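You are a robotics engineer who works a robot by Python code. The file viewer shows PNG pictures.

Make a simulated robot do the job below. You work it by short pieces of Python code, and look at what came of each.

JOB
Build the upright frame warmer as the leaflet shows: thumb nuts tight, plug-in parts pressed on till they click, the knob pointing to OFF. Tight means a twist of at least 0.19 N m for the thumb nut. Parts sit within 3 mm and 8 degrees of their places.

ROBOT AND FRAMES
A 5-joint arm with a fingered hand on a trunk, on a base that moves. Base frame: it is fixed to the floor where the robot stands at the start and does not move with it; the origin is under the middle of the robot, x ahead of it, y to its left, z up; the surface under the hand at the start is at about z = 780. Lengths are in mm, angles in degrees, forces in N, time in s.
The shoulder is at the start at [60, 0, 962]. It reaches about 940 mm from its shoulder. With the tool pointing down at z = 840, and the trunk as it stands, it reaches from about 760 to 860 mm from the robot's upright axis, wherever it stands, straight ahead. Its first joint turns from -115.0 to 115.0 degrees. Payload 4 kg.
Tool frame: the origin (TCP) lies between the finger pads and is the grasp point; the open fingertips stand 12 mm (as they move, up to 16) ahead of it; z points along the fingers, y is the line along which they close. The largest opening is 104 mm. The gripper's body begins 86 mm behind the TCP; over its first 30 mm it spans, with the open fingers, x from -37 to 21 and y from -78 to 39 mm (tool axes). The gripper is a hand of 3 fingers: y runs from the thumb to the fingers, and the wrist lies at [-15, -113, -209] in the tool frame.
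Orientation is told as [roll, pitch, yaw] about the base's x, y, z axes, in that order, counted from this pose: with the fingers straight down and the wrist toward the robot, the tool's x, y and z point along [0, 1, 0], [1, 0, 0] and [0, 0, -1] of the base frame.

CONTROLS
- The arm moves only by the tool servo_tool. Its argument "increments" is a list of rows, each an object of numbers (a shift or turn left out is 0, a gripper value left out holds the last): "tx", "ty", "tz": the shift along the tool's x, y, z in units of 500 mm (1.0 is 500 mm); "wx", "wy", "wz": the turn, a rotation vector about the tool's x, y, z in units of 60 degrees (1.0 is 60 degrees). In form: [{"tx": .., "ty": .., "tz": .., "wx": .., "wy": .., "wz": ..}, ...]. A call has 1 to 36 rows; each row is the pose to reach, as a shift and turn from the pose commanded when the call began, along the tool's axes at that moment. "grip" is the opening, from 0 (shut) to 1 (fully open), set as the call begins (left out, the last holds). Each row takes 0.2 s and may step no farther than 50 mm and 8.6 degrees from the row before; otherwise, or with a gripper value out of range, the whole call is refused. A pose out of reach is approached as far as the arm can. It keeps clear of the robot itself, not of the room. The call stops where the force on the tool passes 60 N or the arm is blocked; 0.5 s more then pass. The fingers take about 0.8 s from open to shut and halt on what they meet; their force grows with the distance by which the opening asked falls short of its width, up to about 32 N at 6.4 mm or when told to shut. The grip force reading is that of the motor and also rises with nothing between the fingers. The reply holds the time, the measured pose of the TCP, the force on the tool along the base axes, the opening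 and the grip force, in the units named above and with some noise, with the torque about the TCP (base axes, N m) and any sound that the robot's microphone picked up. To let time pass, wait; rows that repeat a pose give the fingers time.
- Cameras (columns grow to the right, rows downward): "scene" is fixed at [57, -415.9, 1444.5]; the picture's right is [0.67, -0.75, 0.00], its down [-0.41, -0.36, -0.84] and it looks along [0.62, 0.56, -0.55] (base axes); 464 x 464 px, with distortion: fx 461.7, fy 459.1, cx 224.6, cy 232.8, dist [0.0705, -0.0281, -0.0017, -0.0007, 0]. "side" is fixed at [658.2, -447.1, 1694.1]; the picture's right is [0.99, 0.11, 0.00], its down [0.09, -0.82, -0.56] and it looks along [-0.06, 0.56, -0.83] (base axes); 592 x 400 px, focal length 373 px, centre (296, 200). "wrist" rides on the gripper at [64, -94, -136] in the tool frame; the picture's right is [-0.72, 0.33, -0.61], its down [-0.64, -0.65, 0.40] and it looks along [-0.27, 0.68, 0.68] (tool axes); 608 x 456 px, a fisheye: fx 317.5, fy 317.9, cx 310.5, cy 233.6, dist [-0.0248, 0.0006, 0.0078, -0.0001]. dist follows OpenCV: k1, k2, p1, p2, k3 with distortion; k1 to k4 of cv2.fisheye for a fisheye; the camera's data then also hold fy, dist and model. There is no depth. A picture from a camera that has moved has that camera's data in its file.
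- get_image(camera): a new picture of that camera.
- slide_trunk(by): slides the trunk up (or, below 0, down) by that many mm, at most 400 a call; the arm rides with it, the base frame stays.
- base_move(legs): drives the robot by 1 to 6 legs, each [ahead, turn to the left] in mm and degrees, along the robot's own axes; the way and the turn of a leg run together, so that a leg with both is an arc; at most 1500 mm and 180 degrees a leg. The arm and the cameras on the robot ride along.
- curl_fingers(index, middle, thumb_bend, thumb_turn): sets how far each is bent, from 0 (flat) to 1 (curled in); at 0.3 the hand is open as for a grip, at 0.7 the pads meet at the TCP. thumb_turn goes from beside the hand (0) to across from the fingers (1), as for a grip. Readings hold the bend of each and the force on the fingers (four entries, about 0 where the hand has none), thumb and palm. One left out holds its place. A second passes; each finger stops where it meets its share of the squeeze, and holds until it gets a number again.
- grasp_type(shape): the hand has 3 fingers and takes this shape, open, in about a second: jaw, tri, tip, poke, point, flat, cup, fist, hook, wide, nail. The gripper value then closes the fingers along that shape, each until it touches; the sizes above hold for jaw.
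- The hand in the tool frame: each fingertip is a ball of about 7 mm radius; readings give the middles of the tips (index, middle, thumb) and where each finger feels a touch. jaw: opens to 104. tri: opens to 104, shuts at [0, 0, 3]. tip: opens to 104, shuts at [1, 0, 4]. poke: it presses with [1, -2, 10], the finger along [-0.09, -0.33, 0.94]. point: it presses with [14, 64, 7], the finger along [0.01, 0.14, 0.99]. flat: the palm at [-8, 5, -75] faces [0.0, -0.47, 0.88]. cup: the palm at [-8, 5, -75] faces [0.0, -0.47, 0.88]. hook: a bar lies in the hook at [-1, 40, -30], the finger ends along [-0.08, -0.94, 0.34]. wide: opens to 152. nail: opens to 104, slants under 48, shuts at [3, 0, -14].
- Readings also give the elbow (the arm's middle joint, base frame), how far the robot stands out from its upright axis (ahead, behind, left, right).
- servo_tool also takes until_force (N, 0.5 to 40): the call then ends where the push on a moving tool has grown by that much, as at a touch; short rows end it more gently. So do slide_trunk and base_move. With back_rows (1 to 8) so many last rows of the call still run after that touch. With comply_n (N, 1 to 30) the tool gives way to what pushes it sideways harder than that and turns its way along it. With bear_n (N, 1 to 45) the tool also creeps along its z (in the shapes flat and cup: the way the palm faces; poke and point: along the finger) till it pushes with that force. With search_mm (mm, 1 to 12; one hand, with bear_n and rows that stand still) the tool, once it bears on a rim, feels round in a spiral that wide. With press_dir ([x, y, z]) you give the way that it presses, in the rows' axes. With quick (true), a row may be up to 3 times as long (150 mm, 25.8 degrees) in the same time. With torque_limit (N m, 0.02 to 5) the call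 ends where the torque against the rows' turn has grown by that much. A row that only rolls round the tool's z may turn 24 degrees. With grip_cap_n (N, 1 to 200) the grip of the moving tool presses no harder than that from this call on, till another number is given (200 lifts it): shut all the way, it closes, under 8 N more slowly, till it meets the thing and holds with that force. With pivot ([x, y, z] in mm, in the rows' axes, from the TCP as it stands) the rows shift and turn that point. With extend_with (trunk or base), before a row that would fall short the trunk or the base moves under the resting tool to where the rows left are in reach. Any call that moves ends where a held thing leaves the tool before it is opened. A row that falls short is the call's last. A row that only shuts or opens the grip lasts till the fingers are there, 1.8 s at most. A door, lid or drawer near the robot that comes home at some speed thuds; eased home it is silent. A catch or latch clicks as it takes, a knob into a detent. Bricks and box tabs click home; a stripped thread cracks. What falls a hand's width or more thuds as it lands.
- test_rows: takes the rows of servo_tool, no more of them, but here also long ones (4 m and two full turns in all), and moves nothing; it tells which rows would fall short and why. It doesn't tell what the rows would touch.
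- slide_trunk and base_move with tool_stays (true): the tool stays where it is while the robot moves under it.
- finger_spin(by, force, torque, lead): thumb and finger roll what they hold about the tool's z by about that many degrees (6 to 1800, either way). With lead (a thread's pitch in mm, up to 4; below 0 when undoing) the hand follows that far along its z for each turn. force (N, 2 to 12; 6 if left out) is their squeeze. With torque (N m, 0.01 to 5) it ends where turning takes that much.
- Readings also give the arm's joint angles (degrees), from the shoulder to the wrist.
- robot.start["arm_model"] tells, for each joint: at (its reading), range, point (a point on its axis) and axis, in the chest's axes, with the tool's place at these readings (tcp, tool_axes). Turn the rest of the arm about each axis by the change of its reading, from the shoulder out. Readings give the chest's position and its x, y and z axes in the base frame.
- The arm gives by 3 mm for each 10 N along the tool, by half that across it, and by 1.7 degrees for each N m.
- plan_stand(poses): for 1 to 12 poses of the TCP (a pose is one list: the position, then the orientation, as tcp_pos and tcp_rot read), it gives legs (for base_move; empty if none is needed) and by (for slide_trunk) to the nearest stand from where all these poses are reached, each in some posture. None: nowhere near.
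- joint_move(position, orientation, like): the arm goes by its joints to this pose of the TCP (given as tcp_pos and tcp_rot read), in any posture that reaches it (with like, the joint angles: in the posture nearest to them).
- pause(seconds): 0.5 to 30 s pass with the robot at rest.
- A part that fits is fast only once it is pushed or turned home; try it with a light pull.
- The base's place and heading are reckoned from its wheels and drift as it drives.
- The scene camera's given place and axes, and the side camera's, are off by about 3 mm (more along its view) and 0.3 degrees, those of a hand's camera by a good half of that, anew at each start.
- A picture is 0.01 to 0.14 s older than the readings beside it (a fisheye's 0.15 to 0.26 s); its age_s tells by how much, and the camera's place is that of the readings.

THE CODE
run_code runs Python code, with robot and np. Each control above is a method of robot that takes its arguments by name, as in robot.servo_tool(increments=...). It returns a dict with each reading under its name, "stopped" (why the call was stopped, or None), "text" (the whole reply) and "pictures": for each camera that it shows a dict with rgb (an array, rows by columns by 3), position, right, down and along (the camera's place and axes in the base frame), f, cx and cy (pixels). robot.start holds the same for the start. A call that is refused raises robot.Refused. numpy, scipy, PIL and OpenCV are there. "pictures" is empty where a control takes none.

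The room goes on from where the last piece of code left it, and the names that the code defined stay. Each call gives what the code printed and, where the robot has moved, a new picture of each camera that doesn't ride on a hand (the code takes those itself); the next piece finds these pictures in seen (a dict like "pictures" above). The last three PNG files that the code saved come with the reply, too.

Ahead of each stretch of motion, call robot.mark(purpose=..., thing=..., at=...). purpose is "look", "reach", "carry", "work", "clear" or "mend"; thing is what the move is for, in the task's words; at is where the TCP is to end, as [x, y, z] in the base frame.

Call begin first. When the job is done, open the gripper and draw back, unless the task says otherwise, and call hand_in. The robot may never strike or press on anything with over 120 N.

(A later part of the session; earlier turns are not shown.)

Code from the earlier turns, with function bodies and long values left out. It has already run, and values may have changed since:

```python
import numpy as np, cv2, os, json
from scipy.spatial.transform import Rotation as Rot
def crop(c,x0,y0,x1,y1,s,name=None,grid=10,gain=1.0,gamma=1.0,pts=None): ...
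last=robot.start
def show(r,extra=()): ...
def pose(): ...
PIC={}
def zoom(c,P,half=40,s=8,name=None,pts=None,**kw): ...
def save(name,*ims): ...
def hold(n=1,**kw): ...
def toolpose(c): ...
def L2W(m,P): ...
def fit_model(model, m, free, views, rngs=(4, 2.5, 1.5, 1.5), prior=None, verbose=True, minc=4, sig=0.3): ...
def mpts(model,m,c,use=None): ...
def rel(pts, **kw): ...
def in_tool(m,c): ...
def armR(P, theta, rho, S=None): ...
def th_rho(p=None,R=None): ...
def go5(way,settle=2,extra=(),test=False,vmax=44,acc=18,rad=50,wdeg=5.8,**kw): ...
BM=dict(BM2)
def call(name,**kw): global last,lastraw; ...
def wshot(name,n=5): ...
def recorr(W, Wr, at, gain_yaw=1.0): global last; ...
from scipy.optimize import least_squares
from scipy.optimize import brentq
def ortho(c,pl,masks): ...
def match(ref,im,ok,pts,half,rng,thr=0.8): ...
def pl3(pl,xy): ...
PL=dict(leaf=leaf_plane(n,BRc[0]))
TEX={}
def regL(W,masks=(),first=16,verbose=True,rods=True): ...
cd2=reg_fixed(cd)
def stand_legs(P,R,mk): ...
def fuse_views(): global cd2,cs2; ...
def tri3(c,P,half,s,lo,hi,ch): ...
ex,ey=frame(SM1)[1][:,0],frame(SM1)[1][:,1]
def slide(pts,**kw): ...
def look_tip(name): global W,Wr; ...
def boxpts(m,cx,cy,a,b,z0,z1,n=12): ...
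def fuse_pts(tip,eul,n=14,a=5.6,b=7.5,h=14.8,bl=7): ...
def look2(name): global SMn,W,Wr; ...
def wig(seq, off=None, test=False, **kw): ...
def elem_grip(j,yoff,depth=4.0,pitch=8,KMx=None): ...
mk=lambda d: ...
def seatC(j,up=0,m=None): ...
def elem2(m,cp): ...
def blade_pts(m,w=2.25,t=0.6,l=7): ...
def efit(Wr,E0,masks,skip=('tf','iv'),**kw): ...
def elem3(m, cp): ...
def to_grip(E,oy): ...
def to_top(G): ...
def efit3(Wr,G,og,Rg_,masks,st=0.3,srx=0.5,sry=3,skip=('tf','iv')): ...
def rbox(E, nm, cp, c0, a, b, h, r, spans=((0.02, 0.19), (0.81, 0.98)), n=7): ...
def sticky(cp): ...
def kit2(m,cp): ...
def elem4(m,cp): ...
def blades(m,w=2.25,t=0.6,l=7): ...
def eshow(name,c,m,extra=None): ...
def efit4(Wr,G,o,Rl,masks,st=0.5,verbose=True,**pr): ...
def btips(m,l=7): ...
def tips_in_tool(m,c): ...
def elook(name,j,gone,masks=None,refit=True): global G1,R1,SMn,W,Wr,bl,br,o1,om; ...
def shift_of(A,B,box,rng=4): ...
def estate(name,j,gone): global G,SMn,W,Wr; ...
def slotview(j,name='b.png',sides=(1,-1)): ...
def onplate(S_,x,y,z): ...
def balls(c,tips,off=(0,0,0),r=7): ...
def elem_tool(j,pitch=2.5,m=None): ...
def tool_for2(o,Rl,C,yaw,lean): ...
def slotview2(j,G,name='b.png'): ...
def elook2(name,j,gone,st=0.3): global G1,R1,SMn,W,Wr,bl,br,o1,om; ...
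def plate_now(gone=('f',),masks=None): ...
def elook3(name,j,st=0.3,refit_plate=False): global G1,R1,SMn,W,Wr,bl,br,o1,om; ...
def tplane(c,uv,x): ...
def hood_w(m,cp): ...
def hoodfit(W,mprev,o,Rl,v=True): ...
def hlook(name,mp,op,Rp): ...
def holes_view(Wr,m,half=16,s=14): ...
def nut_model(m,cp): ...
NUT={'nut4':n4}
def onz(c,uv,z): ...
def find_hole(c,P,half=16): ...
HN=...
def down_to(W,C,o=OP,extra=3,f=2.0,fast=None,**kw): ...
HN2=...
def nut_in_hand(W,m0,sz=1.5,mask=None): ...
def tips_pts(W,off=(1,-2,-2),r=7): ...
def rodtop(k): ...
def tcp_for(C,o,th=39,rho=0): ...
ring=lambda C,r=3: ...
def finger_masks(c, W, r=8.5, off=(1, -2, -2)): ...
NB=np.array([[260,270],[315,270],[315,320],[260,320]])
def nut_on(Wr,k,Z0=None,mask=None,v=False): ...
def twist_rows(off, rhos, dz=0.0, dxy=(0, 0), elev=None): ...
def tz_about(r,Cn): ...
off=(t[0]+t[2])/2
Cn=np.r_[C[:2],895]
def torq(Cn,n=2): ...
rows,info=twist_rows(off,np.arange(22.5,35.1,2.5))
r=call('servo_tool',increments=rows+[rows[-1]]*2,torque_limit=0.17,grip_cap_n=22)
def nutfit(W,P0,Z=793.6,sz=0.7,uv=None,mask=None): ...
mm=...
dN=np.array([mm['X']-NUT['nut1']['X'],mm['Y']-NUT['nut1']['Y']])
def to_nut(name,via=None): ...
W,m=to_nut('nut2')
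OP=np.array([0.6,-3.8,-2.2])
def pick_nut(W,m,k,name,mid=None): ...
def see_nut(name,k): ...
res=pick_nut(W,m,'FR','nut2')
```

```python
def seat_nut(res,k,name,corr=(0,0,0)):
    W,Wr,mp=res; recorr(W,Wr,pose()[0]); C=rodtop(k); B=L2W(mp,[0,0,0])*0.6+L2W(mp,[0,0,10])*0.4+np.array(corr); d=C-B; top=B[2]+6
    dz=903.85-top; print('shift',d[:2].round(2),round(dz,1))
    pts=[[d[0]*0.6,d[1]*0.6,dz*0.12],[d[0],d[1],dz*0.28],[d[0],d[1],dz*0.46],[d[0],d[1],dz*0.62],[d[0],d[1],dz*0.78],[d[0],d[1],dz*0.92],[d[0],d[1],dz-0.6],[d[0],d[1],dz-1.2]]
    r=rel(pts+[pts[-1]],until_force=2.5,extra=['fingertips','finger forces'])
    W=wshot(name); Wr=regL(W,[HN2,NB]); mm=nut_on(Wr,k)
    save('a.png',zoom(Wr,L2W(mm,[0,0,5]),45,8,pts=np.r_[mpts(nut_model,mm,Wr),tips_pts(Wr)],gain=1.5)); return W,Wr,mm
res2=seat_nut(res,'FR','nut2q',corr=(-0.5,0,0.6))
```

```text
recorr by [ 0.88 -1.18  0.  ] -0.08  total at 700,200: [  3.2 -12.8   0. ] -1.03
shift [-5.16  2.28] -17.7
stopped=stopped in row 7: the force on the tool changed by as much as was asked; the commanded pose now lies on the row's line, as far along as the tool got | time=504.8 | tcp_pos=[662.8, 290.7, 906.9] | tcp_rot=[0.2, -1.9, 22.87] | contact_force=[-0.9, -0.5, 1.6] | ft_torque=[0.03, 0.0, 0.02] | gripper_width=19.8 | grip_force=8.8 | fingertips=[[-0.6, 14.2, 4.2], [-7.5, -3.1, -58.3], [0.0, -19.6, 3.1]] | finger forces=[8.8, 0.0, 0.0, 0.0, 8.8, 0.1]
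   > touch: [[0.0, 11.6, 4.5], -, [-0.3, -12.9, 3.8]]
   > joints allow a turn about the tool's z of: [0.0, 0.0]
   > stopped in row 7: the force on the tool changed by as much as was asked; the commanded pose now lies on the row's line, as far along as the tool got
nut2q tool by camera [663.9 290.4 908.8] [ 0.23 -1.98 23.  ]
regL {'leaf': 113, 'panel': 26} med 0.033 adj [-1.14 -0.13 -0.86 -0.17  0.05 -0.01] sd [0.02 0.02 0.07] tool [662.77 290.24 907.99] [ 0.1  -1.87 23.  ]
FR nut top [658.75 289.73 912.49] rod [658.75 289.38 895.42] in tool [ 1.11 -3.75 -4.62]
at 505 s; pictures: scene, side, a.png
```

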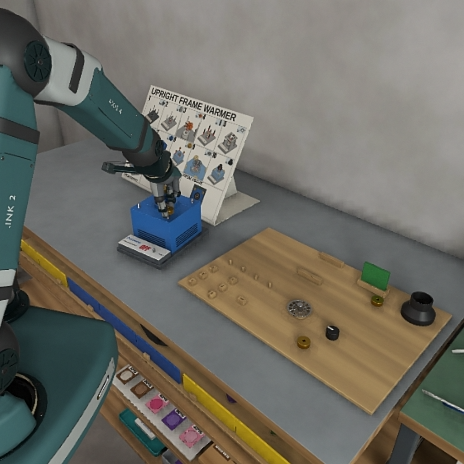

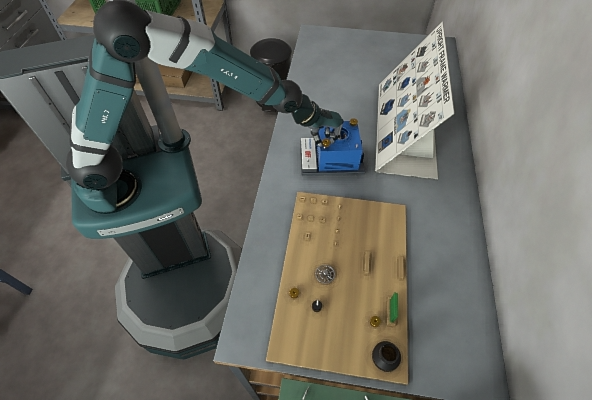

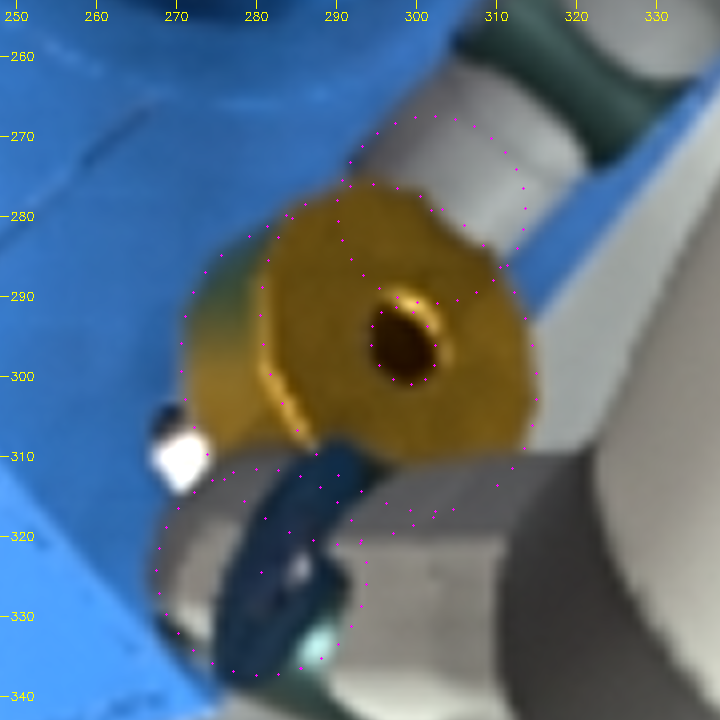

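```python
r=rel([[-1.2,0,1.0],[-2.1,0,1.0],[-2.1,0,0],[-2.1,0,-2],[-2.1,0,-4],[-2.1,0,-6],[-2.1,0,-7],[-2.1,0,-7.6],[-2.1,0,-7.6]],until_force=3,extra=['fingertips','finger forces'])
W=wshot('nut2r'); Wr=regL(W,[HN2,NB]); mm=nut_on(Wr,'FR')
save('a.png',zoom(Wr,L2W(mm,[0,0,5]),45,8,pts=np.r_[mpts(nut_model,mm,Wr),tips_pts(Wr)],gain=1.5))
```

```text
stopped=stopped in row 8: the force on the tool changed by as much as was asked; the commanded pose now lies on the row's line, as far along as the tool got | time=506.8 | tcp_pos=[660.1, 289.9, 900.4] | tcp_rot=[0.2, -1.9, 22.87] | contact_force=[0.6, 1.6, -0.6] | ft_torque=[-0.03, -0.01, -0.03] | gripper_width=19.8 | grip_force=8.7 | fingertips=[[0.1, 16.0, 3.5], [-7.5, -3.1, -58.3], [-0.6, -18.6, 3.3]] | finger forces=[9.5, 0.0, 0.0, 0.0, 7.7, 0.1]
   > touch: [[-0.2, 12.2, 4.1], -, [0.2, -12.3, 3.5]]
   > joints allow a turn about the tool's z of: [0.0, 0.0]
   > stopped in row 8: the force on the tool changed by as much as was asked; the commanded pose now lies on the row's line, as far along as the tool got
nut2r tool by camera [660.9 289.2 900.9] [ 0.18 -1.91 23.03]
regL {'leaf': 113, 'panel': 26} med 0.033 adj [-0.74  0.38  0.22 -0.07 -0.01 -0.02] sd [0.02 0.01 0.07] tool [660.16 289.58 901.1 ] [ 0.11 -1.89 23.02]
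FR nut top [658.75 289.37 903.34] rod [658.75 289.38 895.42] in tool [ 0.36 -1.31 -2.28]
at 507 s; pictures: scene, side, a.png
```

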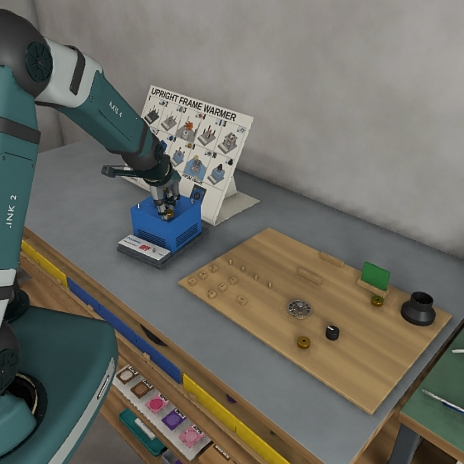

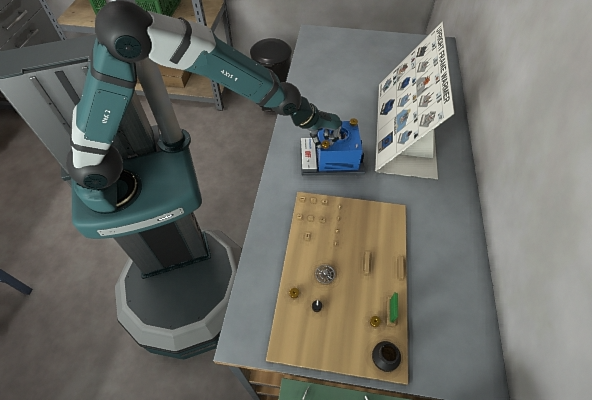

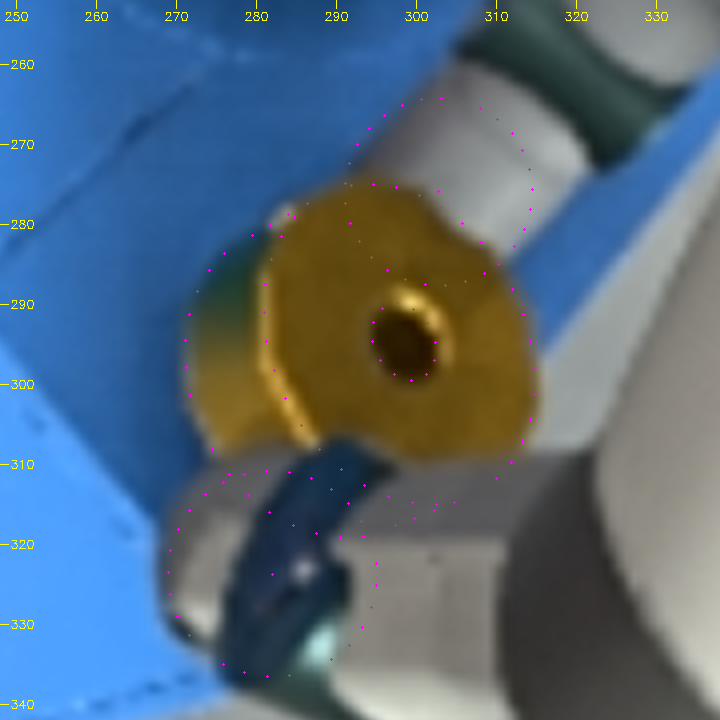

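```python
def spin_nut(k,name,by=1300,lead=1.1):
    C=rodtop(k); robot.mark(purpose='work',thing='thumb nut',at=[float(pose()[0][0]),float(pose()[0][1]),897.0])
    r=call('finger_spin',by=by,lead=lead,force=8,torque=0.1); show(r,['fingertips','finger forces'])
    W=wshot(name); Wr=regL(W,[HN2,NB]); mm=nut_on(Wr,k)
    save('a.png',zoom(Wr,L2W(mm,[0,0,5]),45,8,pts=np.r_[mpts(nut_model,mm,Wr),tips_pts(Wr)],gain=1.5)); return W,Wr,mm
res3=spin_nut('FR','nut2s')
```

```text
stopped=the wrist has no room to roll | time=565.9 | tcp_pos=[660.7, 290.8, 894.7] | tcp_rot=[0.3, -2.2, 22.87] | contact_force=[-0.1, 0.6, 4.1] | ft_torque=[0.04, -0.02, -0.02] | gripper_width=21.1 | grip_force=9.2 | fingertips=[[0.6, 15.6, 3.9], [-9.1, -2.3, -59.5], [-0.6, -18.6, 3.3]] | finger forces=[12.9, 0.1, 0.0, 0.1, 9.2, 0.0]
   > mean force: [0.22, -0.12, 3.91]
   > touch: [[1.7, 14.0, 7.0], -, [-0.6, -12.6, 2.6]]
   > fingers rolled: 1108.0
   > strokes: 27
   > stopped: the wrist has no room to roll
nut2s tool by camera [660.3 289.8 896.6] [ 0.31 -2.14 23.  ]
regL {'leaf': 112, 'panel': 26} med 0.034 adj [-0.06 -0.12 -0.95 -0.19  0.05 -0.02] sd [0.02 0.02 0.07] tool [660.28 289.71 895.68] [ 0.15 -2.01 22.99]
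FR nut top [658.75 289.44 899.38] rod [658.75 289.38 895.42] in tool [ 0.36 -1.39 -3.75]
at 566 s; pictures: scene, side, a.png
```

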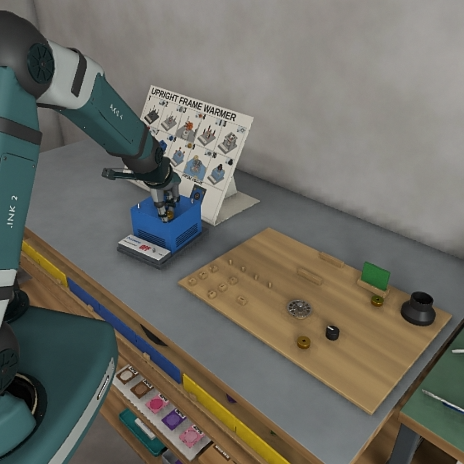

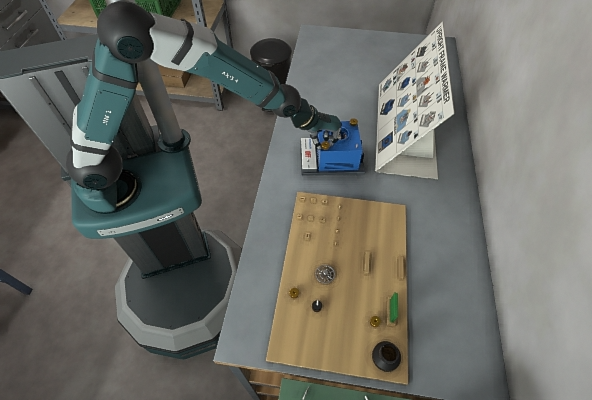

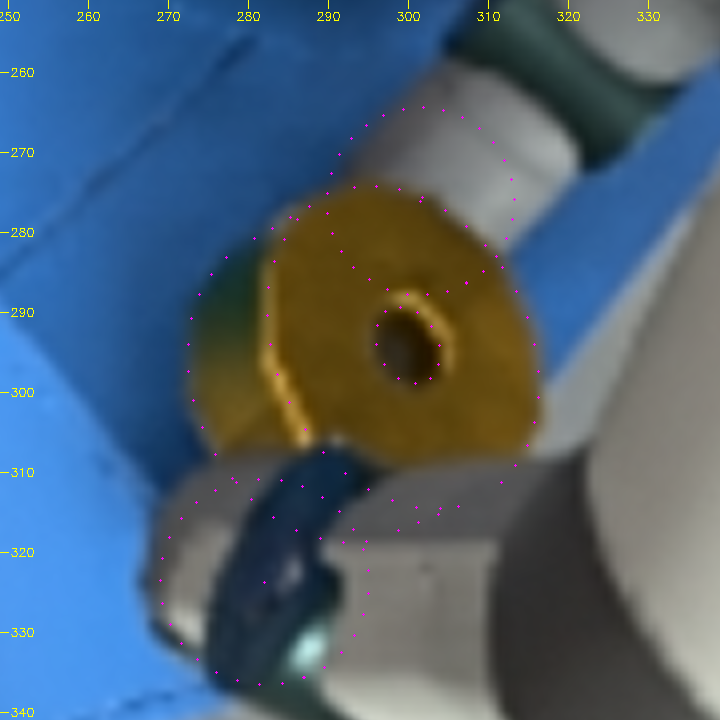

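```python
def tighten(k,up=2.3,rmax=32.6,lim=0.2):
    C=rodtop(k); Cn=np.r_[C[:2],895]
    r=rel([[0,0,up]]*2,grip=0.0,grip_cap_n=22,extra=['fingertips','finger forces'])
    t=np.array(r['fingertips']); off=(t[0]+t[2])/2; off[0]=0.2; off[2]=3.6
    rows,info=twist_rows(off,np.arange(2.5,rmax,2.5))
    r=call('servo_tool',increments=rows+[rows[-1]],torque_limit=lim); show(r,['fingertips','finger forces'])
    T=torq(Cn); print(th_rho().round(1)); return T,off
T,off=tighten('FR')
W=wshot('nut2t'); save('a.png',crop(W,230,230,360,370,7,gain=1.5))
```

```text
stopped=None | time=566.6 | tcp_pos=[661.5, 289.3, 896.2] | tcp_rot=[0.2, -1.9, 22.87] | contact_force=[-0.3, -1.3, -3.0] | ft_torque=[-0.01, 0.01, -0.04] | gripper_width=19.2 | grip_force=22.3 | fingertips=[[1.7, 15.5, 4.0], [-9.2, -1.8, -58.1], [1.2, -17.7, 2.8]] | finger forces=[19.6, 0.0, 0.1, 0.1, 20.5, 0.0]
   > touch: [[1.9, 12.4, 3.4], -, [0.8, -11.8, 2.8]]
   > joints allow a turn about the tool's z of: [0.0, 0.0]
stopped=stopped in row 13: the torque grew by the amount asked; the commanded pose is now the measured one | time=570.4 | tcp_pos=[664.4, 292.4, 895.0] | tcp_rot=[19.4, -2.2, -1.13] | contact_force=[10.3, 2.3, -3.3] | ft_torque=[0.01, 0.03, -0.01] | gripper_width=16.2 | grip_force=22.1 | fingertips=[[3.2, 8.5, 1.4], [-9.2, -1.8, -58.1], [12.9, 4.6, -5.7]] | finger forces=[11.9, 0.0, 0.0, 0.0, 0.0, 0.0]
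   > touch: [[2.3, 4.6, 0.7], -, -]
   > joints allow a turn about the tool's z of: [0.0, 0.0]
   > stopped in row 13: the torque grew by the amount asked; the commanded pose is now the measured one
Tz [-0.028 -0.023 -0.064] mean [-0.004  0.021 -0.038] tips [2.1, 6.8, 3.2] [10.9, 6.2, -3.1] [23.7, 0.0, 0.1, 0.1, 0.0, 0.0]
[43.4 29.4]
nut2t tool by camera [663.4 291.3 897.7] [19.67 -2.38 -1.18]
at 571 s; pictures: scene, side, a.png
```

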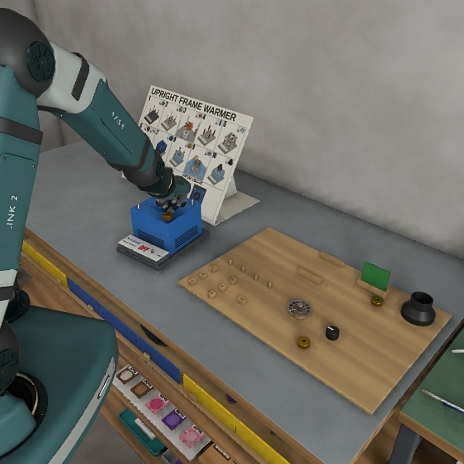

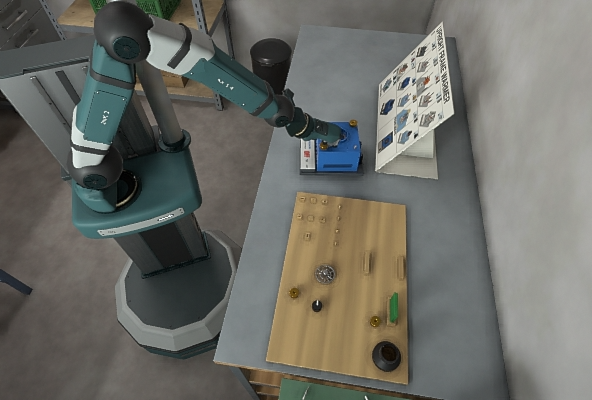

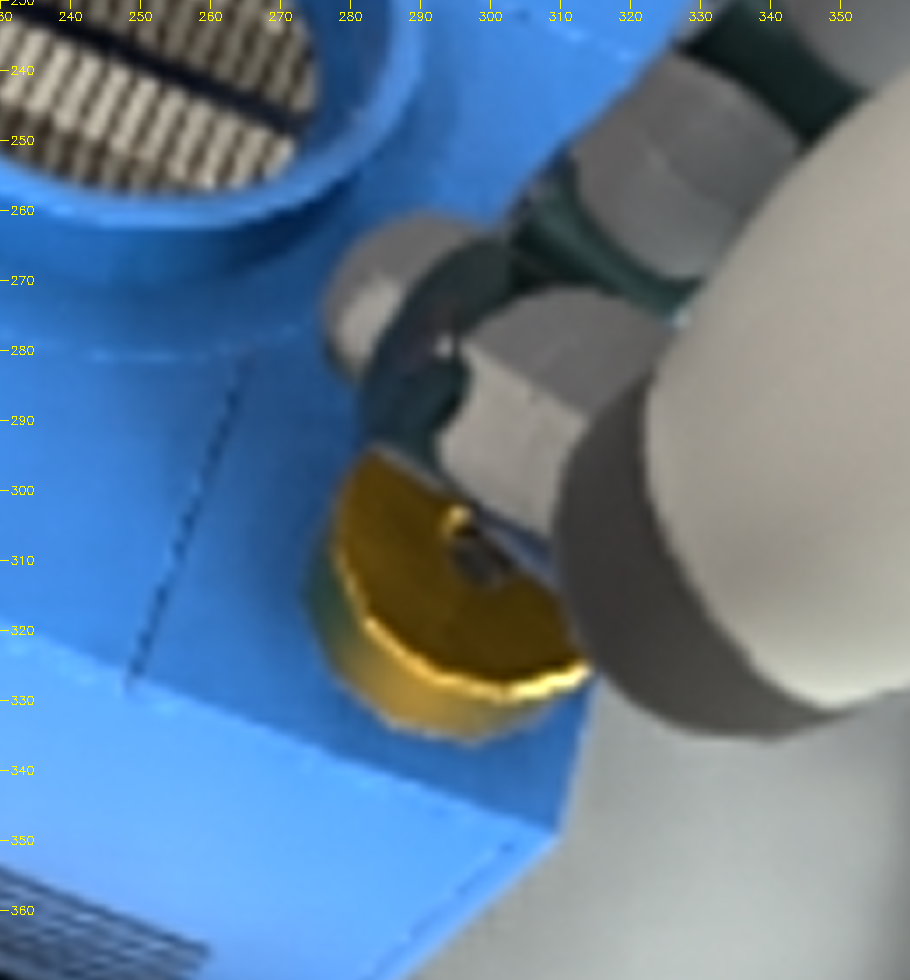

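```python
print(last['bend'],last['contact_force'])
robot.mark(purpose='mend',thing='thumb nut',at=[661.0,290.0,915.0])
r=call('curl_fingers',index=0.57); show(r,['fingertips','finger forces','bend'])
W=wshot('nut2u'); save('a.png',crop(W,0,0,608,456,2.5,grid=50))
print(PL.keys(), {k:(type(v)) for k,v in PL.items()}); print(PL['panel'])
```

```text
[0.7, 1.0, 0.74, 0.98] [8.7, 2.1, 0.5]
stopped=None | time=572.4 | tcp_pos=[659.5, 291.0, 895.2] | tcp_rot=[19.4, -2.0, -1.03] | contact_force=[-0.6, -0.1, -1.0] | ft_torque=[-0.02, -0.01, -0.03] | gripper_width=0.7 | grip_force=0.1 | fingertips=[[4.9, 25.7, 3.5], [-9.2, -1.8, -58.1], [4.0, 14.2, -8.0]] | finger forces=[0.1, 0.0, 0.0, 0.0, 0.0, 0.0] | bend=[0.57, 1.0, 0.8, 1.0]
   > mean force: [3.01, 1.32, -0.37]
nut2u tool by camera [659.4 290.2 897.1] [19.5  -2.04 -1.19]
dict_keys(['leaf', 'panel']) {'leaf': <class 'tuple'>, 'panel': <class 'tuple'>}
(array([630.9071721 , 408.6926114 , 811.62835789]), array([ 0.130364 , -0.9914662, -0.       ]), array([-0.9914662, -0.130364 , -0.       ]), 152, 64, 3.0)
at 572 s; pictures: scene, side, a.png
```

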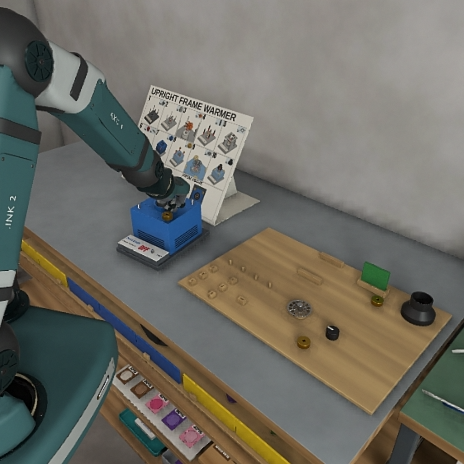

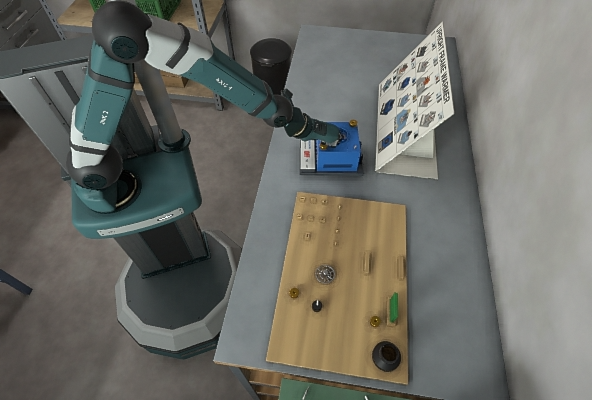

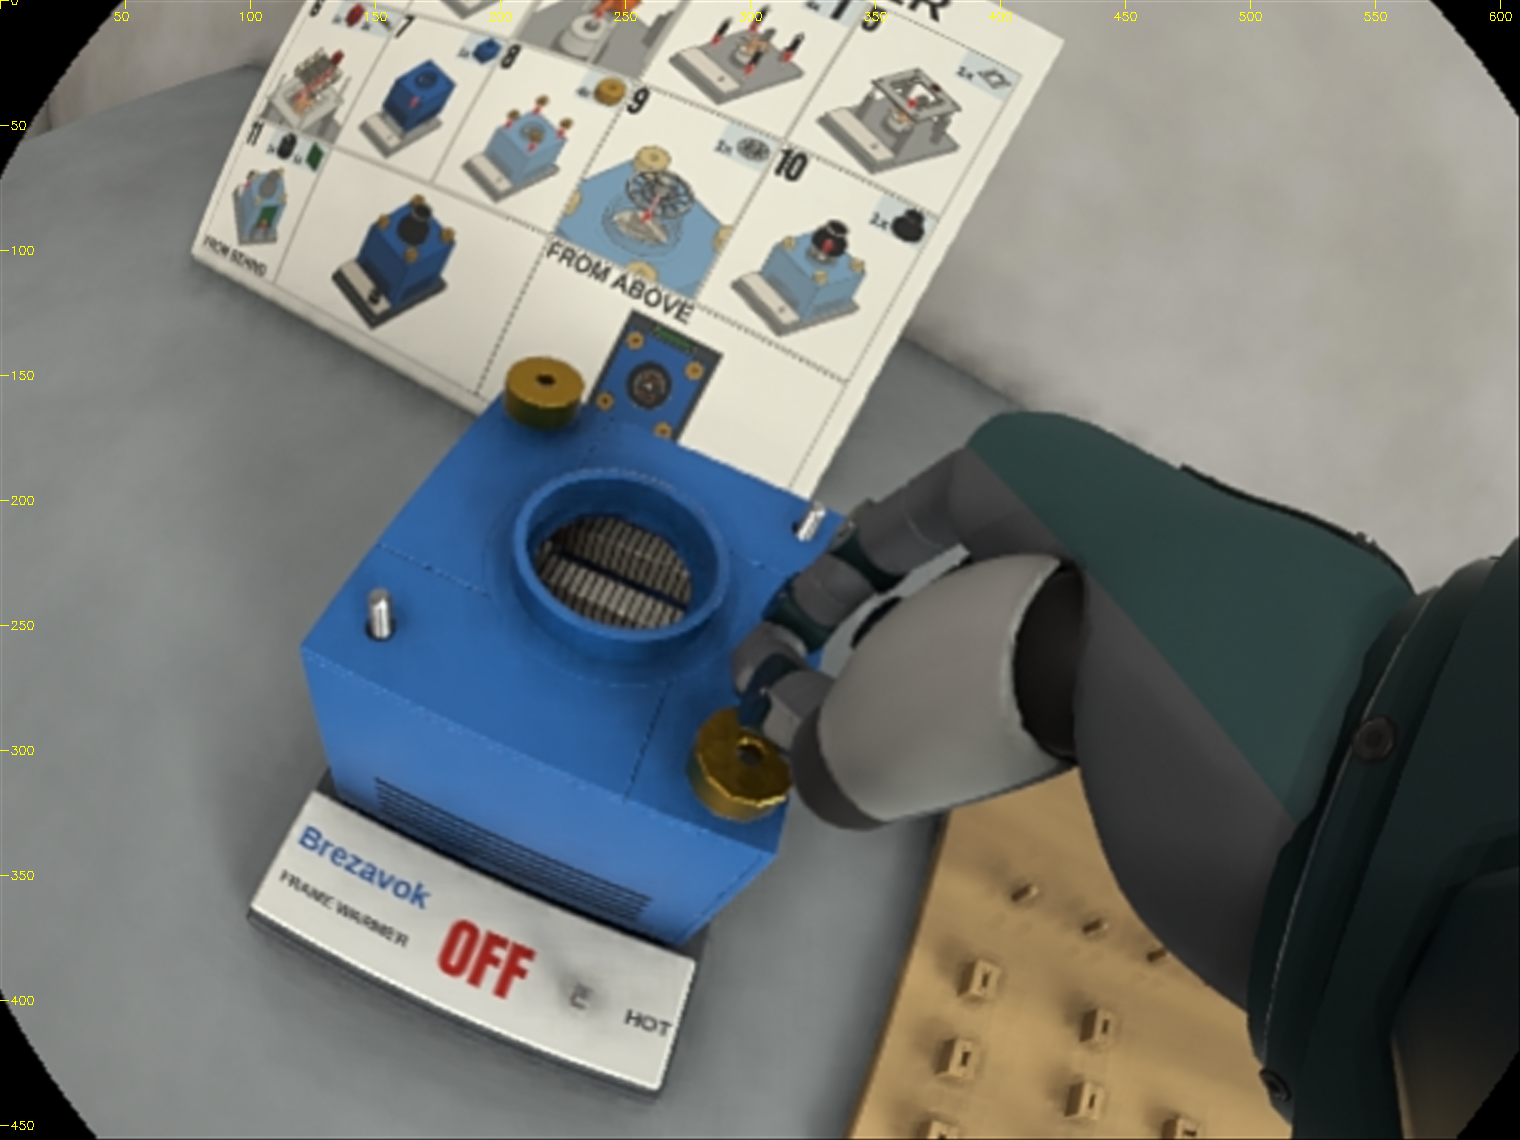

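```python
def reg_leaf(W,masks,v=True):
    t=TEX.pop('panel')
    try: return regL(W,masks,verbose=v)
    finally: TEX['panel']=t
def panel_shift(Wr,masks,apply=False):
    global BM,ex,ey
    ref,pts=TEX['panel']; pl=PL['panel']; c0=np.array([BM['X'],BM['Y'],0]); x=np.zeros(3)
    def mv(x):
        Rz=Rot.from_euler('z',x[2],degrees=True).as_matrix(); return (c0+Rz@(pl[0]-c0)+[x[0],x[1],0],Rz@pl[1],Rz@pl[2],*pl[3:])
    for rg in (18,6,3):
        p1=mv(x); im,ok=ortho(Wr,p1,list(masks)); mt=match(ref,im,ok,pts,14,rg,0.8)
        A=np.array([pts[i] for i in mt]); Bq=np.array([pl3(p1,xy) for xy in mt.values()])
        s=least_squares(lambda x:(pl3(mv(x),A)-Bq)[:,:2].ravel(),x,loss='cauchy',f_scale=0.2); x=s.x
    print('panel n',len(mt),'shift',x.round(2),'res',np.median(np.abs(s.fun)).round(3))
    if apply:
        PL['panel']=mv(x); BM=dict(BM,X=BM['X']+x[0],Y=BM['Y']+x[1],yaw=BM['yaw']+x[2]); y=np.radians(BM['yaw']); ex=np.array([np.cos(y),np.sin(y),0]); ey=np.array([-np.sin(y),np.cos(y),0])
    return x
HX=np.array([[272,335],[272,280],[290,250],[320,210],[345,185],[390,160],[608,200],[608,456],[420,320],[345,340]])
HOODM=np.array([[115,255],[198,150],[215,138],[240,145],[345,200],[315,345],[275,380],[130,320]])
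for k in ('nut2r','nut2s'): panel_shift(reg_leaf(PIC[k],[HN2,NB]),[HN2])
Wr=reg_leaf(W,[HX,HOODM]); x=panel_shift(Wr,[HX])
```

```text
regL {'leaf': 113} med 0.023 adj [-0.43  0.4   0.11 -0.06 -0.01 -0.  ] sd [0.1  0.08 0.13] tool [660.47 289.61 900.99] [ 0.12 -1.9  23.03]
panel n 26 shift [0.29 0.04 0.01] res 0.02
regL {'leaf': 112} med 0.028 adj [ 0.22 -0.06 -1.07 -0.18  0.04 -0.01] sd [0.1  0.09 0.13] tool [660.57 289.77 895.56] [ 0.16 -2.03 23.  ]
panel n 26 shift [ 0.28  0.05 -0.  ] res 0.015
regL {'leaf': 83} med 0.024 adj [-0.14 -0.3  -0.9  -0.11  0.01  0.15] sd [0.1  0.07 0.17] tool [659.29 289.94 896.22] [19.39 -2.03 -1.03]
panel n 26 shift [-2.91 -3.5  -2.18] res 0.019
at 572 s; pictures: none, as the robot has not moved
```

```python
BM0=dict(BM); PLpanel0=PL['panel']
x=panel_shift(Wr,[HX],apply=True); recorr(W,Wr,pose()[0])
OM=np.array([0.7,-3.7,1.6])
def pinch_pose(C,rho,elev):
    f=lambda th:armR(tcp_for(C,OM,th,rho),th,rho)[2,1]-np.sin(np.radians(elev))
    th=brentq(f,20,60); return [*(tcp_for(C,OM,th,rho)-[0,0,0.85]),th,rho]
C=rodtop('FR'); Cg=np.r_[C[:2],894.7]; G=pinch_pose(Cg,-22,4); print(np.round(G,1))
p=pose()[0]; th,rho=th_rho()
r=go5([[p[0],p[1],p[2]+8,th,rho-2],[p[0],p[1]-1,916,41,12]],settle=0,rad=15)
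Gh=list(G); Gh[2]=914
r=go5([Gh],grip=0.36,extra=['fingertips'])
W=wshot('nut2v'); Wr=regL(W,[HN,HOODM]); p,R=toolpose(Wr); print(Cg-(p+R@OM))
save('a.png',crop(Wr,200,220,380,400,6,pts=np.r_[mpts(nut_model,dict(X=C[0],Y=C[1],Z=889.4,yaw=0,r=11.8,h=10,hr=2.8),Wr),tips_pts(Wr)],gain=1.3))
```

```text
panel n 26 shift [-2.91 -3.5  -2.18] res 0.019
recorr by [-0.14 -0.31  0.  ] 0.15  total at 700,200: [  3.3 -13.    0. ] -0.87
[656.7 289.6 895.8  43.3 -22. ]
stopped=None | time=573.7 | tcp_pos=[659.3, 289.5, 916.4] | tcp_rot=[7.6, -3.3, 13.23] | contact_force=[0.1, 0.0, 0.1] | ft_torque=[0.01, 0.0, 0.02] | gripper_width=0.9 | grip_force=0.1
   > joints allow a turn about the tool's z of: [0.0, 0.0]
stopped=None | time=575.5 | tcp_pos=[656.2, 287.8, 915.1] | tcp_rot=[-14.7, -3.9, 42.13] | contact_force=[-0.6, 0.2, -0.2] | ft_torque=[0.01, 0.06, -0.04] | gripper_width=36.3 | grip_force=0.1 | fingertips=[[-0.4, 25.6, 3.8], [-9.4, -3.7, -46.8], [-0.1, -27.3, 2.7]]
   > mean force: [0.02, 0.08, 0.08]
   > joints allow a turn about the tool's z of: [0.0, 0.0]
nut2v tool by camera [655.7 288.4 914.8] [-14.66  -3.83  42.13]
regL {'leaf': 96, 'panel': 12} med 0.042 adj [ 1.08  0.86 -0.33 -0.19 -0.11 -0.05] sd [0.03 0.03 0.1 ] tool [656.74 289.29 914.51] [-14.87  -3.78  42.1 ]
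[ -0.00035518   0.34115238 -17.84446948]
at 576 s; pictures: scene, side, a.png
```

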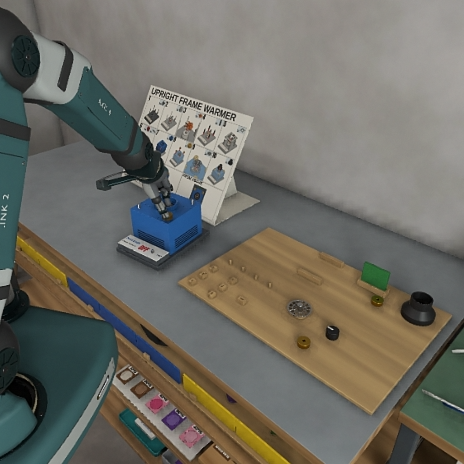

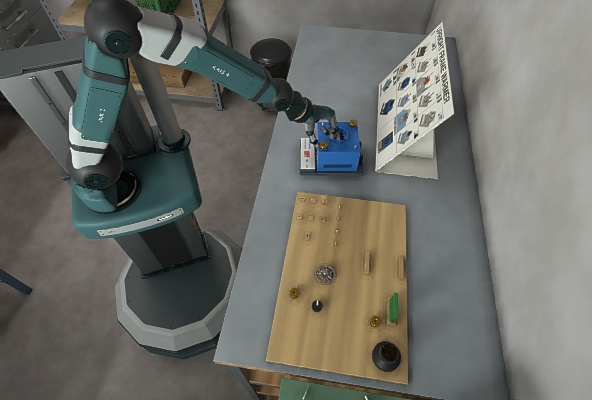

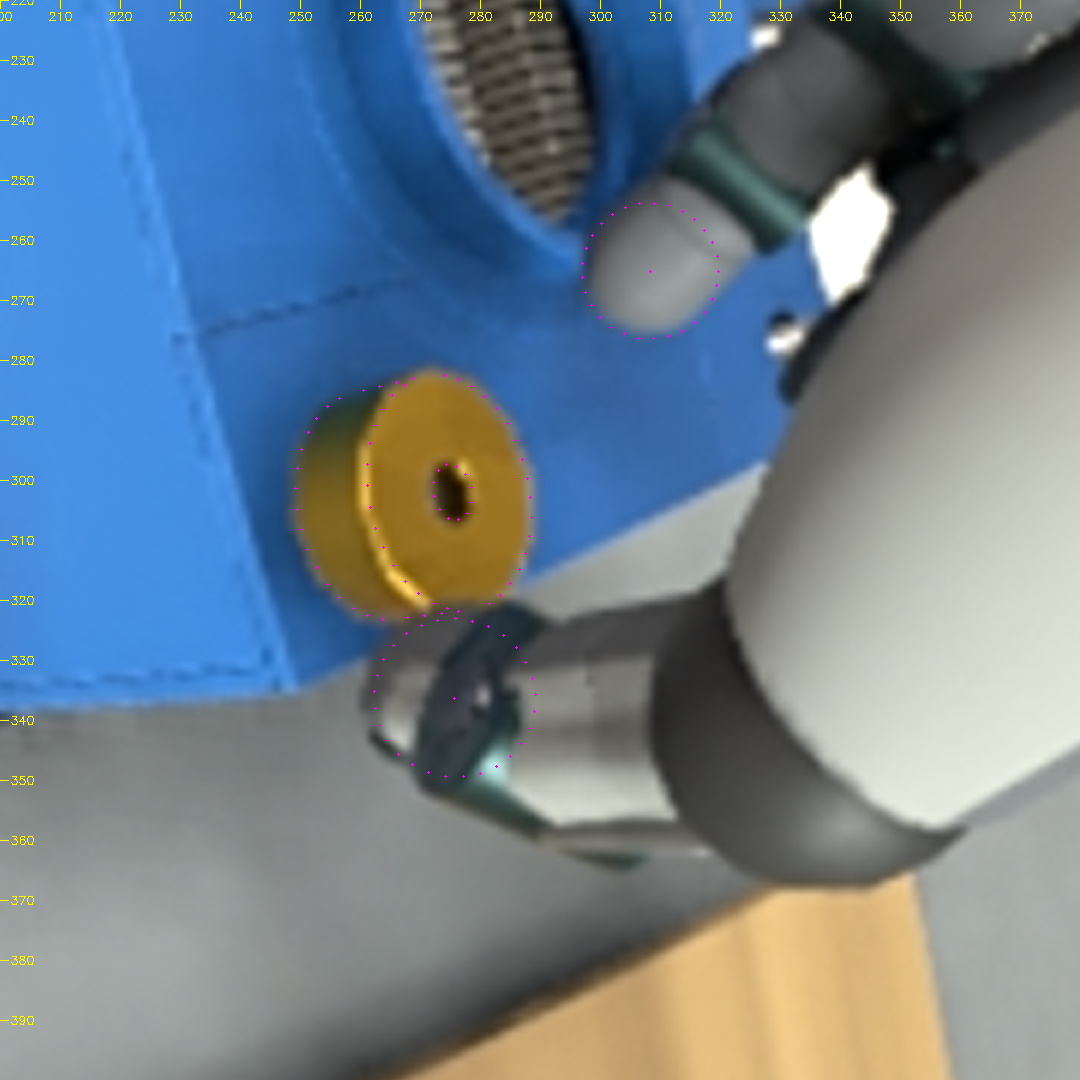

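```python
recorr(W,Wr,pose()[0]); d=Cg-(p+R@OM)+R@[0,-0.8,0]; 
r=rel([[d[0],d[1],z] for z in np.linspace(0,d[2],6)[1:]],grip=0.275,until_force=2,extra=['fingertips','finger forces'])
r=hold(2,grip=0.165,grip_cap_n=22)
W=wshot('nut2w'); Wr=regL(W,[HN2,NB,HOODM]); p,R=toolpose(Wr); print('tip centres',[(p+R@(t+[1,-2,-2])).round(1) for t in W['tips'][[0,2]]],C.round(1))
save('a.png',crop(Wr,230,230,360,370,7,pts=tips_pts(Wr),gain=1.3))
```

```text
recorr by [1.08 0.88 0.  ] -0.05  total at 700,200: [  4.3 -12.1   0. ] -0.92
stopped=stopped in row 4: the force on the tool changed by as much as was asked; the commanded pose now lies on the row's line, as far along as the tool got | time=576.9 | tcp_pos=[657.0, 290.0, 906.7] | tcp_rot=[-14.6, -3.9, 42.08] | contact_force=[0.0, 0.1, 0.2] | ft_torque=[0.03, 0.02, 0.02] | gripper_width=28.4 | grip_force=0.0 | fingertips=[[-0.1, 20.5, 3.7], [-8.0, -4.4, -48.3], [0.1, -25.3, 4.1]] | finger forces=[0.1, 0.0, 0.0, 0.0, 0.0, 0.1]
   > joints allow a turn about the tool's z of: [0.0, 0.0]
   > stopped in row 4: the force on the tool changed by as much as was asked; the commanded pose now lies on the row's line, as far along as the tool got
stopped=None | time=578.6 | tcp_pos=[658.9, 289.8, 908.7] | tcp_rot=[-14.7, -3.9, 42.08] | contact_force=[1.9, 1.7, 2.7] | ft_torque=[-0.01, 0.04, -0.02] | gripper_width=15.6 | grip_force=0.0 | fingertips=[[-0.5, 17.3, 4.9], [-8.8, -2.0, -49.7], [-0.5, -14.9, 2.1]] | finger forces=[0.0, 0.1, 0.0, 0.1, 3.1, 0.0]
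   > mean force: [-0.69, -0.72, 1.45]
   > touch: [-, -, [2.3, -15.2, 9.0]]
   > joints allow a turn about the tool's z of: [0.0, 0.0]
nut2w tool by camera [658.7 290.2 908.9] [-14.72  -3.94  42.18]
regL {'leaf': 99, 'panel': 10} med 0.046 adj [-2.14 -0.82 -0.52 -0.12  0.05 -0.19] sd [0.04 0.03 0.1 ] tool [656.55 289.43 908.43] [-14.78  -3.83  41.99]
tip centres [array([668.2, 299.6, 906.5]), array([643.7, 278.5, 907.1])] [653.9 287.4 895.4]
at 579 s; pictures: scene, side, a.png
```

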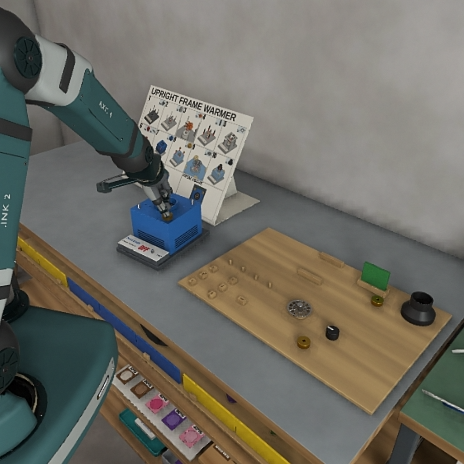

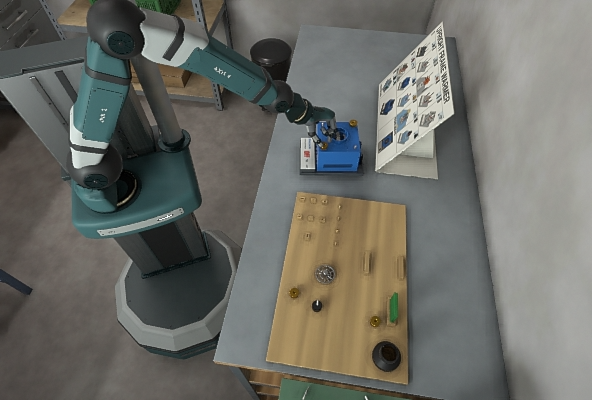

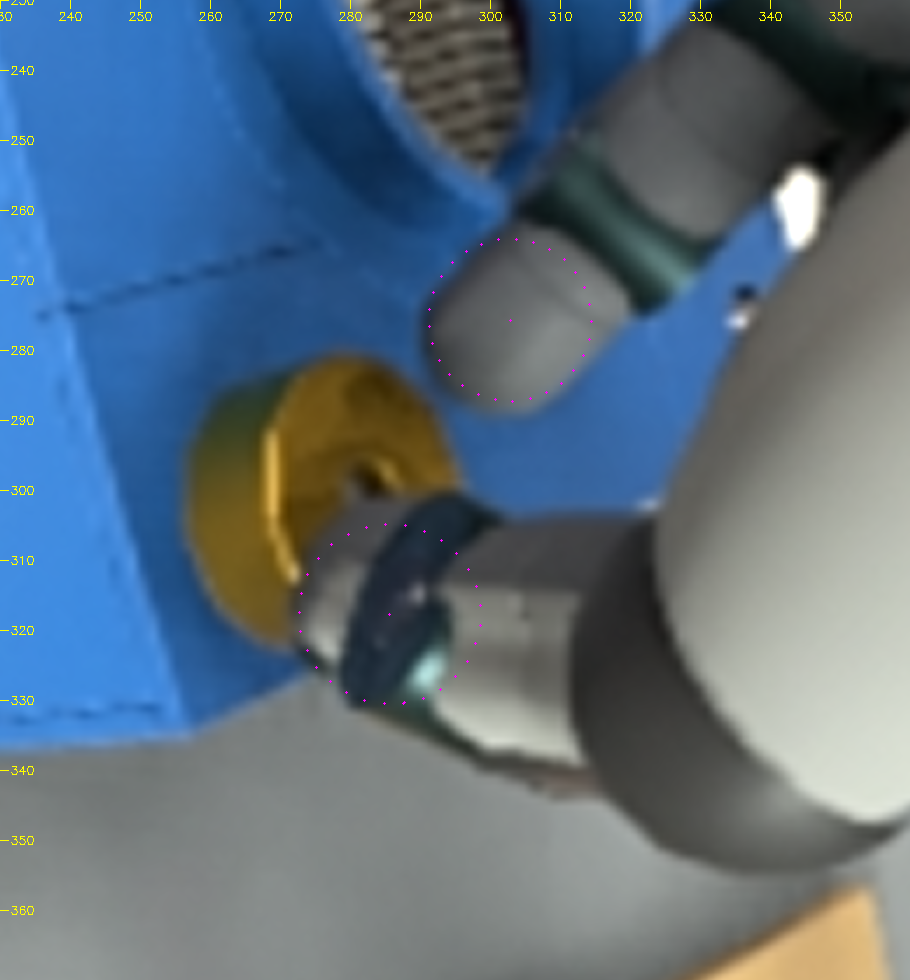

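```python
r=rel([[0,0,0.5],[0,0,-2],[0,0,-5],[0,0,-8],[0,0,-10.3],[0,0,-10.3]],grip=0.28,until_force=3.5,extra=['fingertips','finger forces'])
W=wshot('nut2x'); Wr=regL(W,[HN2,NB,HOODM]); p,R=toolpose(Wr); print('tip centres',[(p+R@(t+[1,-2,-2])).round(1) for t in W['tips'][[0,2]]],C.round(1),(Cg-(p+R@OM)).round(1))
save('a.png',crop(Wr,230,230,360,370,7,pts=tips_pts(Wr),gain=1.3))
```

```text
stopped=None | time=580.1 | tcp_pos=[657.9, 289.8, 896.7] | tcp_rot=[-14.7, -3.9, 42.08] | contact_force=[-0.4, 0.4, 0.3] | ft_torque=[0.02, -0.02, -0.01] | gripper_width=30.0 | grip_force=0.1 | fingertips=[[0.9, 21.9, 4.1], [-8.9, -2.9, -47.2], [-1.1, -21.6, 3.5]] | finger forces=[0.1, 0.0, 0.0, 0.0, 0.0, 0.0]
   > joints allow a turn about the tool's z of: [0.0, 0.0]
nut2x tool by camera [656.6 286.9 895.8] [-14.69  -3.81  42.04]
regL {'leaf': 101, 'panel': 10} med 0.04 adj [-0.44  2.25  2.05 -0.06 -0.03 -0.05] sd [0.04 0.04 0.12] tool [656.17 289.18 897.81] [-14.75  -3.79  41.99]
tip centres [array([670.2, 303.5, 896.6]), array([639.1, 273.1, 894.8])] [653.9 287.4 895.4] [ 0.6  0.4 -1.1]
at 580 s; pictures: scene, side, a.png
```

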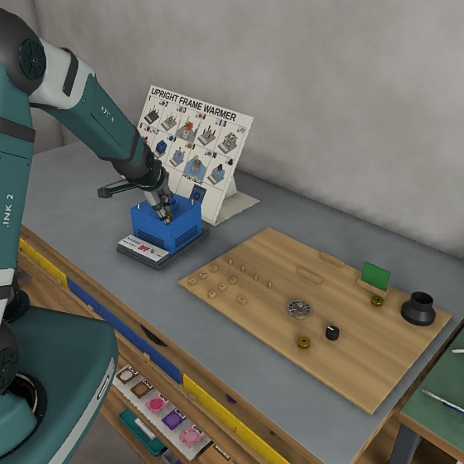

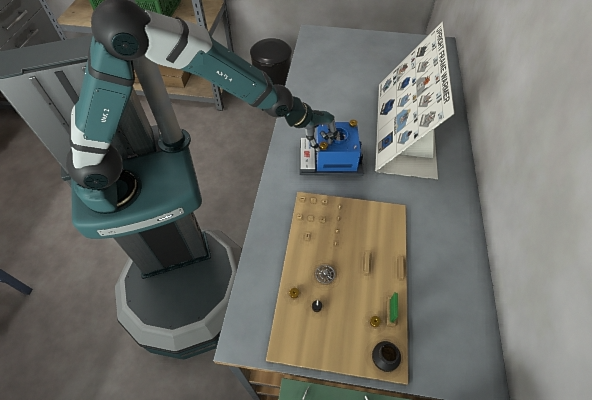

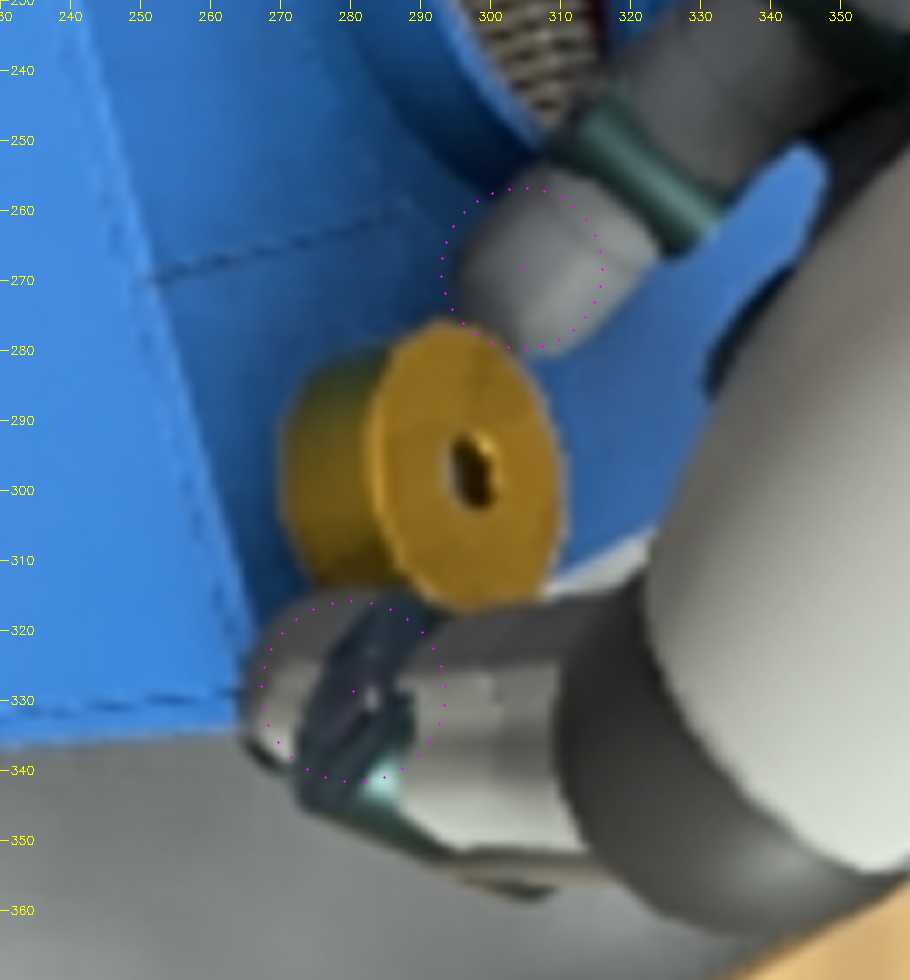

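```python
robot.mark(purpose='work',thing='thumb nut',at=[657.0,288.0,896.0])
r=rel([[0,0,-1.0]]*3,grip=0.165,grip_cap_n=22,extra=['fingertips','finger forces'])
Cn=np.r_[C[:2],895]
def twist(to,lim=0.2,step=2.5):
    t=np.array(last['fingertips']); off=np.array([0,(t[0,1]+t[2,1])/2,3.6]); r0=th_rho()[1]; n=max(1,int(round(abs(to-r0)/step)))
    rows,info=twist_rows(off,np.linspace(r0,to,n+1)[1:])
    r=call('servo_tool',increments=rows+[rows[-1]],torque_limit=lim); show(r,['fingertips','finger forces']); print('Tz',tz_about(r,Cn).round(3),th_rho().round(1)); return r
if min(r['finger forces'][0],r['finger forces'][4])>10: r=twist(-7)
```

```text
stopped=None | time=581.2 | tcp_pos=[658.2, 287.8, 896.2] | tcp_rot=[-14.6, -3.7, 41.88] | contact_force=[0.5, -2.6, 2.1] | ft_torque=[-0.07, 0.11, -0.15] | gripper_width=21.3 | grip_force=20.4 | fingertips=[[4.6, 14.6, 3.9], [-9.5, -2.6, -51.1], [1.0, -20.4, 3.3]] | finger forces=[16.7, 0.1, 0.0, 0.0, 17.3, 0.0]
   > mean force: [-1.15, -0.64, 0.38]
   > touch: [[4.1, 10.8, 3.7], -, [1.3, -22.0, 11.4]]
   > joints allow a turn about the tool's z of: [0.0, 0.0]
stopped=None | time=582.9 | tcp_pos=[657.1, 288.7, 896.9] | tcp_rot=[-4.7, -4.0, 29.58] | contact_force=[-1.4, 0.0, 3.3] | ft_torque=[-0.07, 0.03, 0.13] | gripper_width=19.1 | grip_force=11.4 | fingertips=[[0.7, 15.4, 4.0], [-9.1, -1.8, -58.0], [-1.9, -19.2, 2.6]] | finger forces=[10.9, 0.1, 0.1, 0.0, 14.8, 0.0]
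   > touch: [[0.7, 10.1, 3.8], -, [-2.4, -16.7, 4.7]]
   > joints allow a turn about the tool's z of: [0.0, 0.0]
Tz [-0.066  0.017  0.132] [41.2 -7.2]
at 583 s; pictures: scene, side
```

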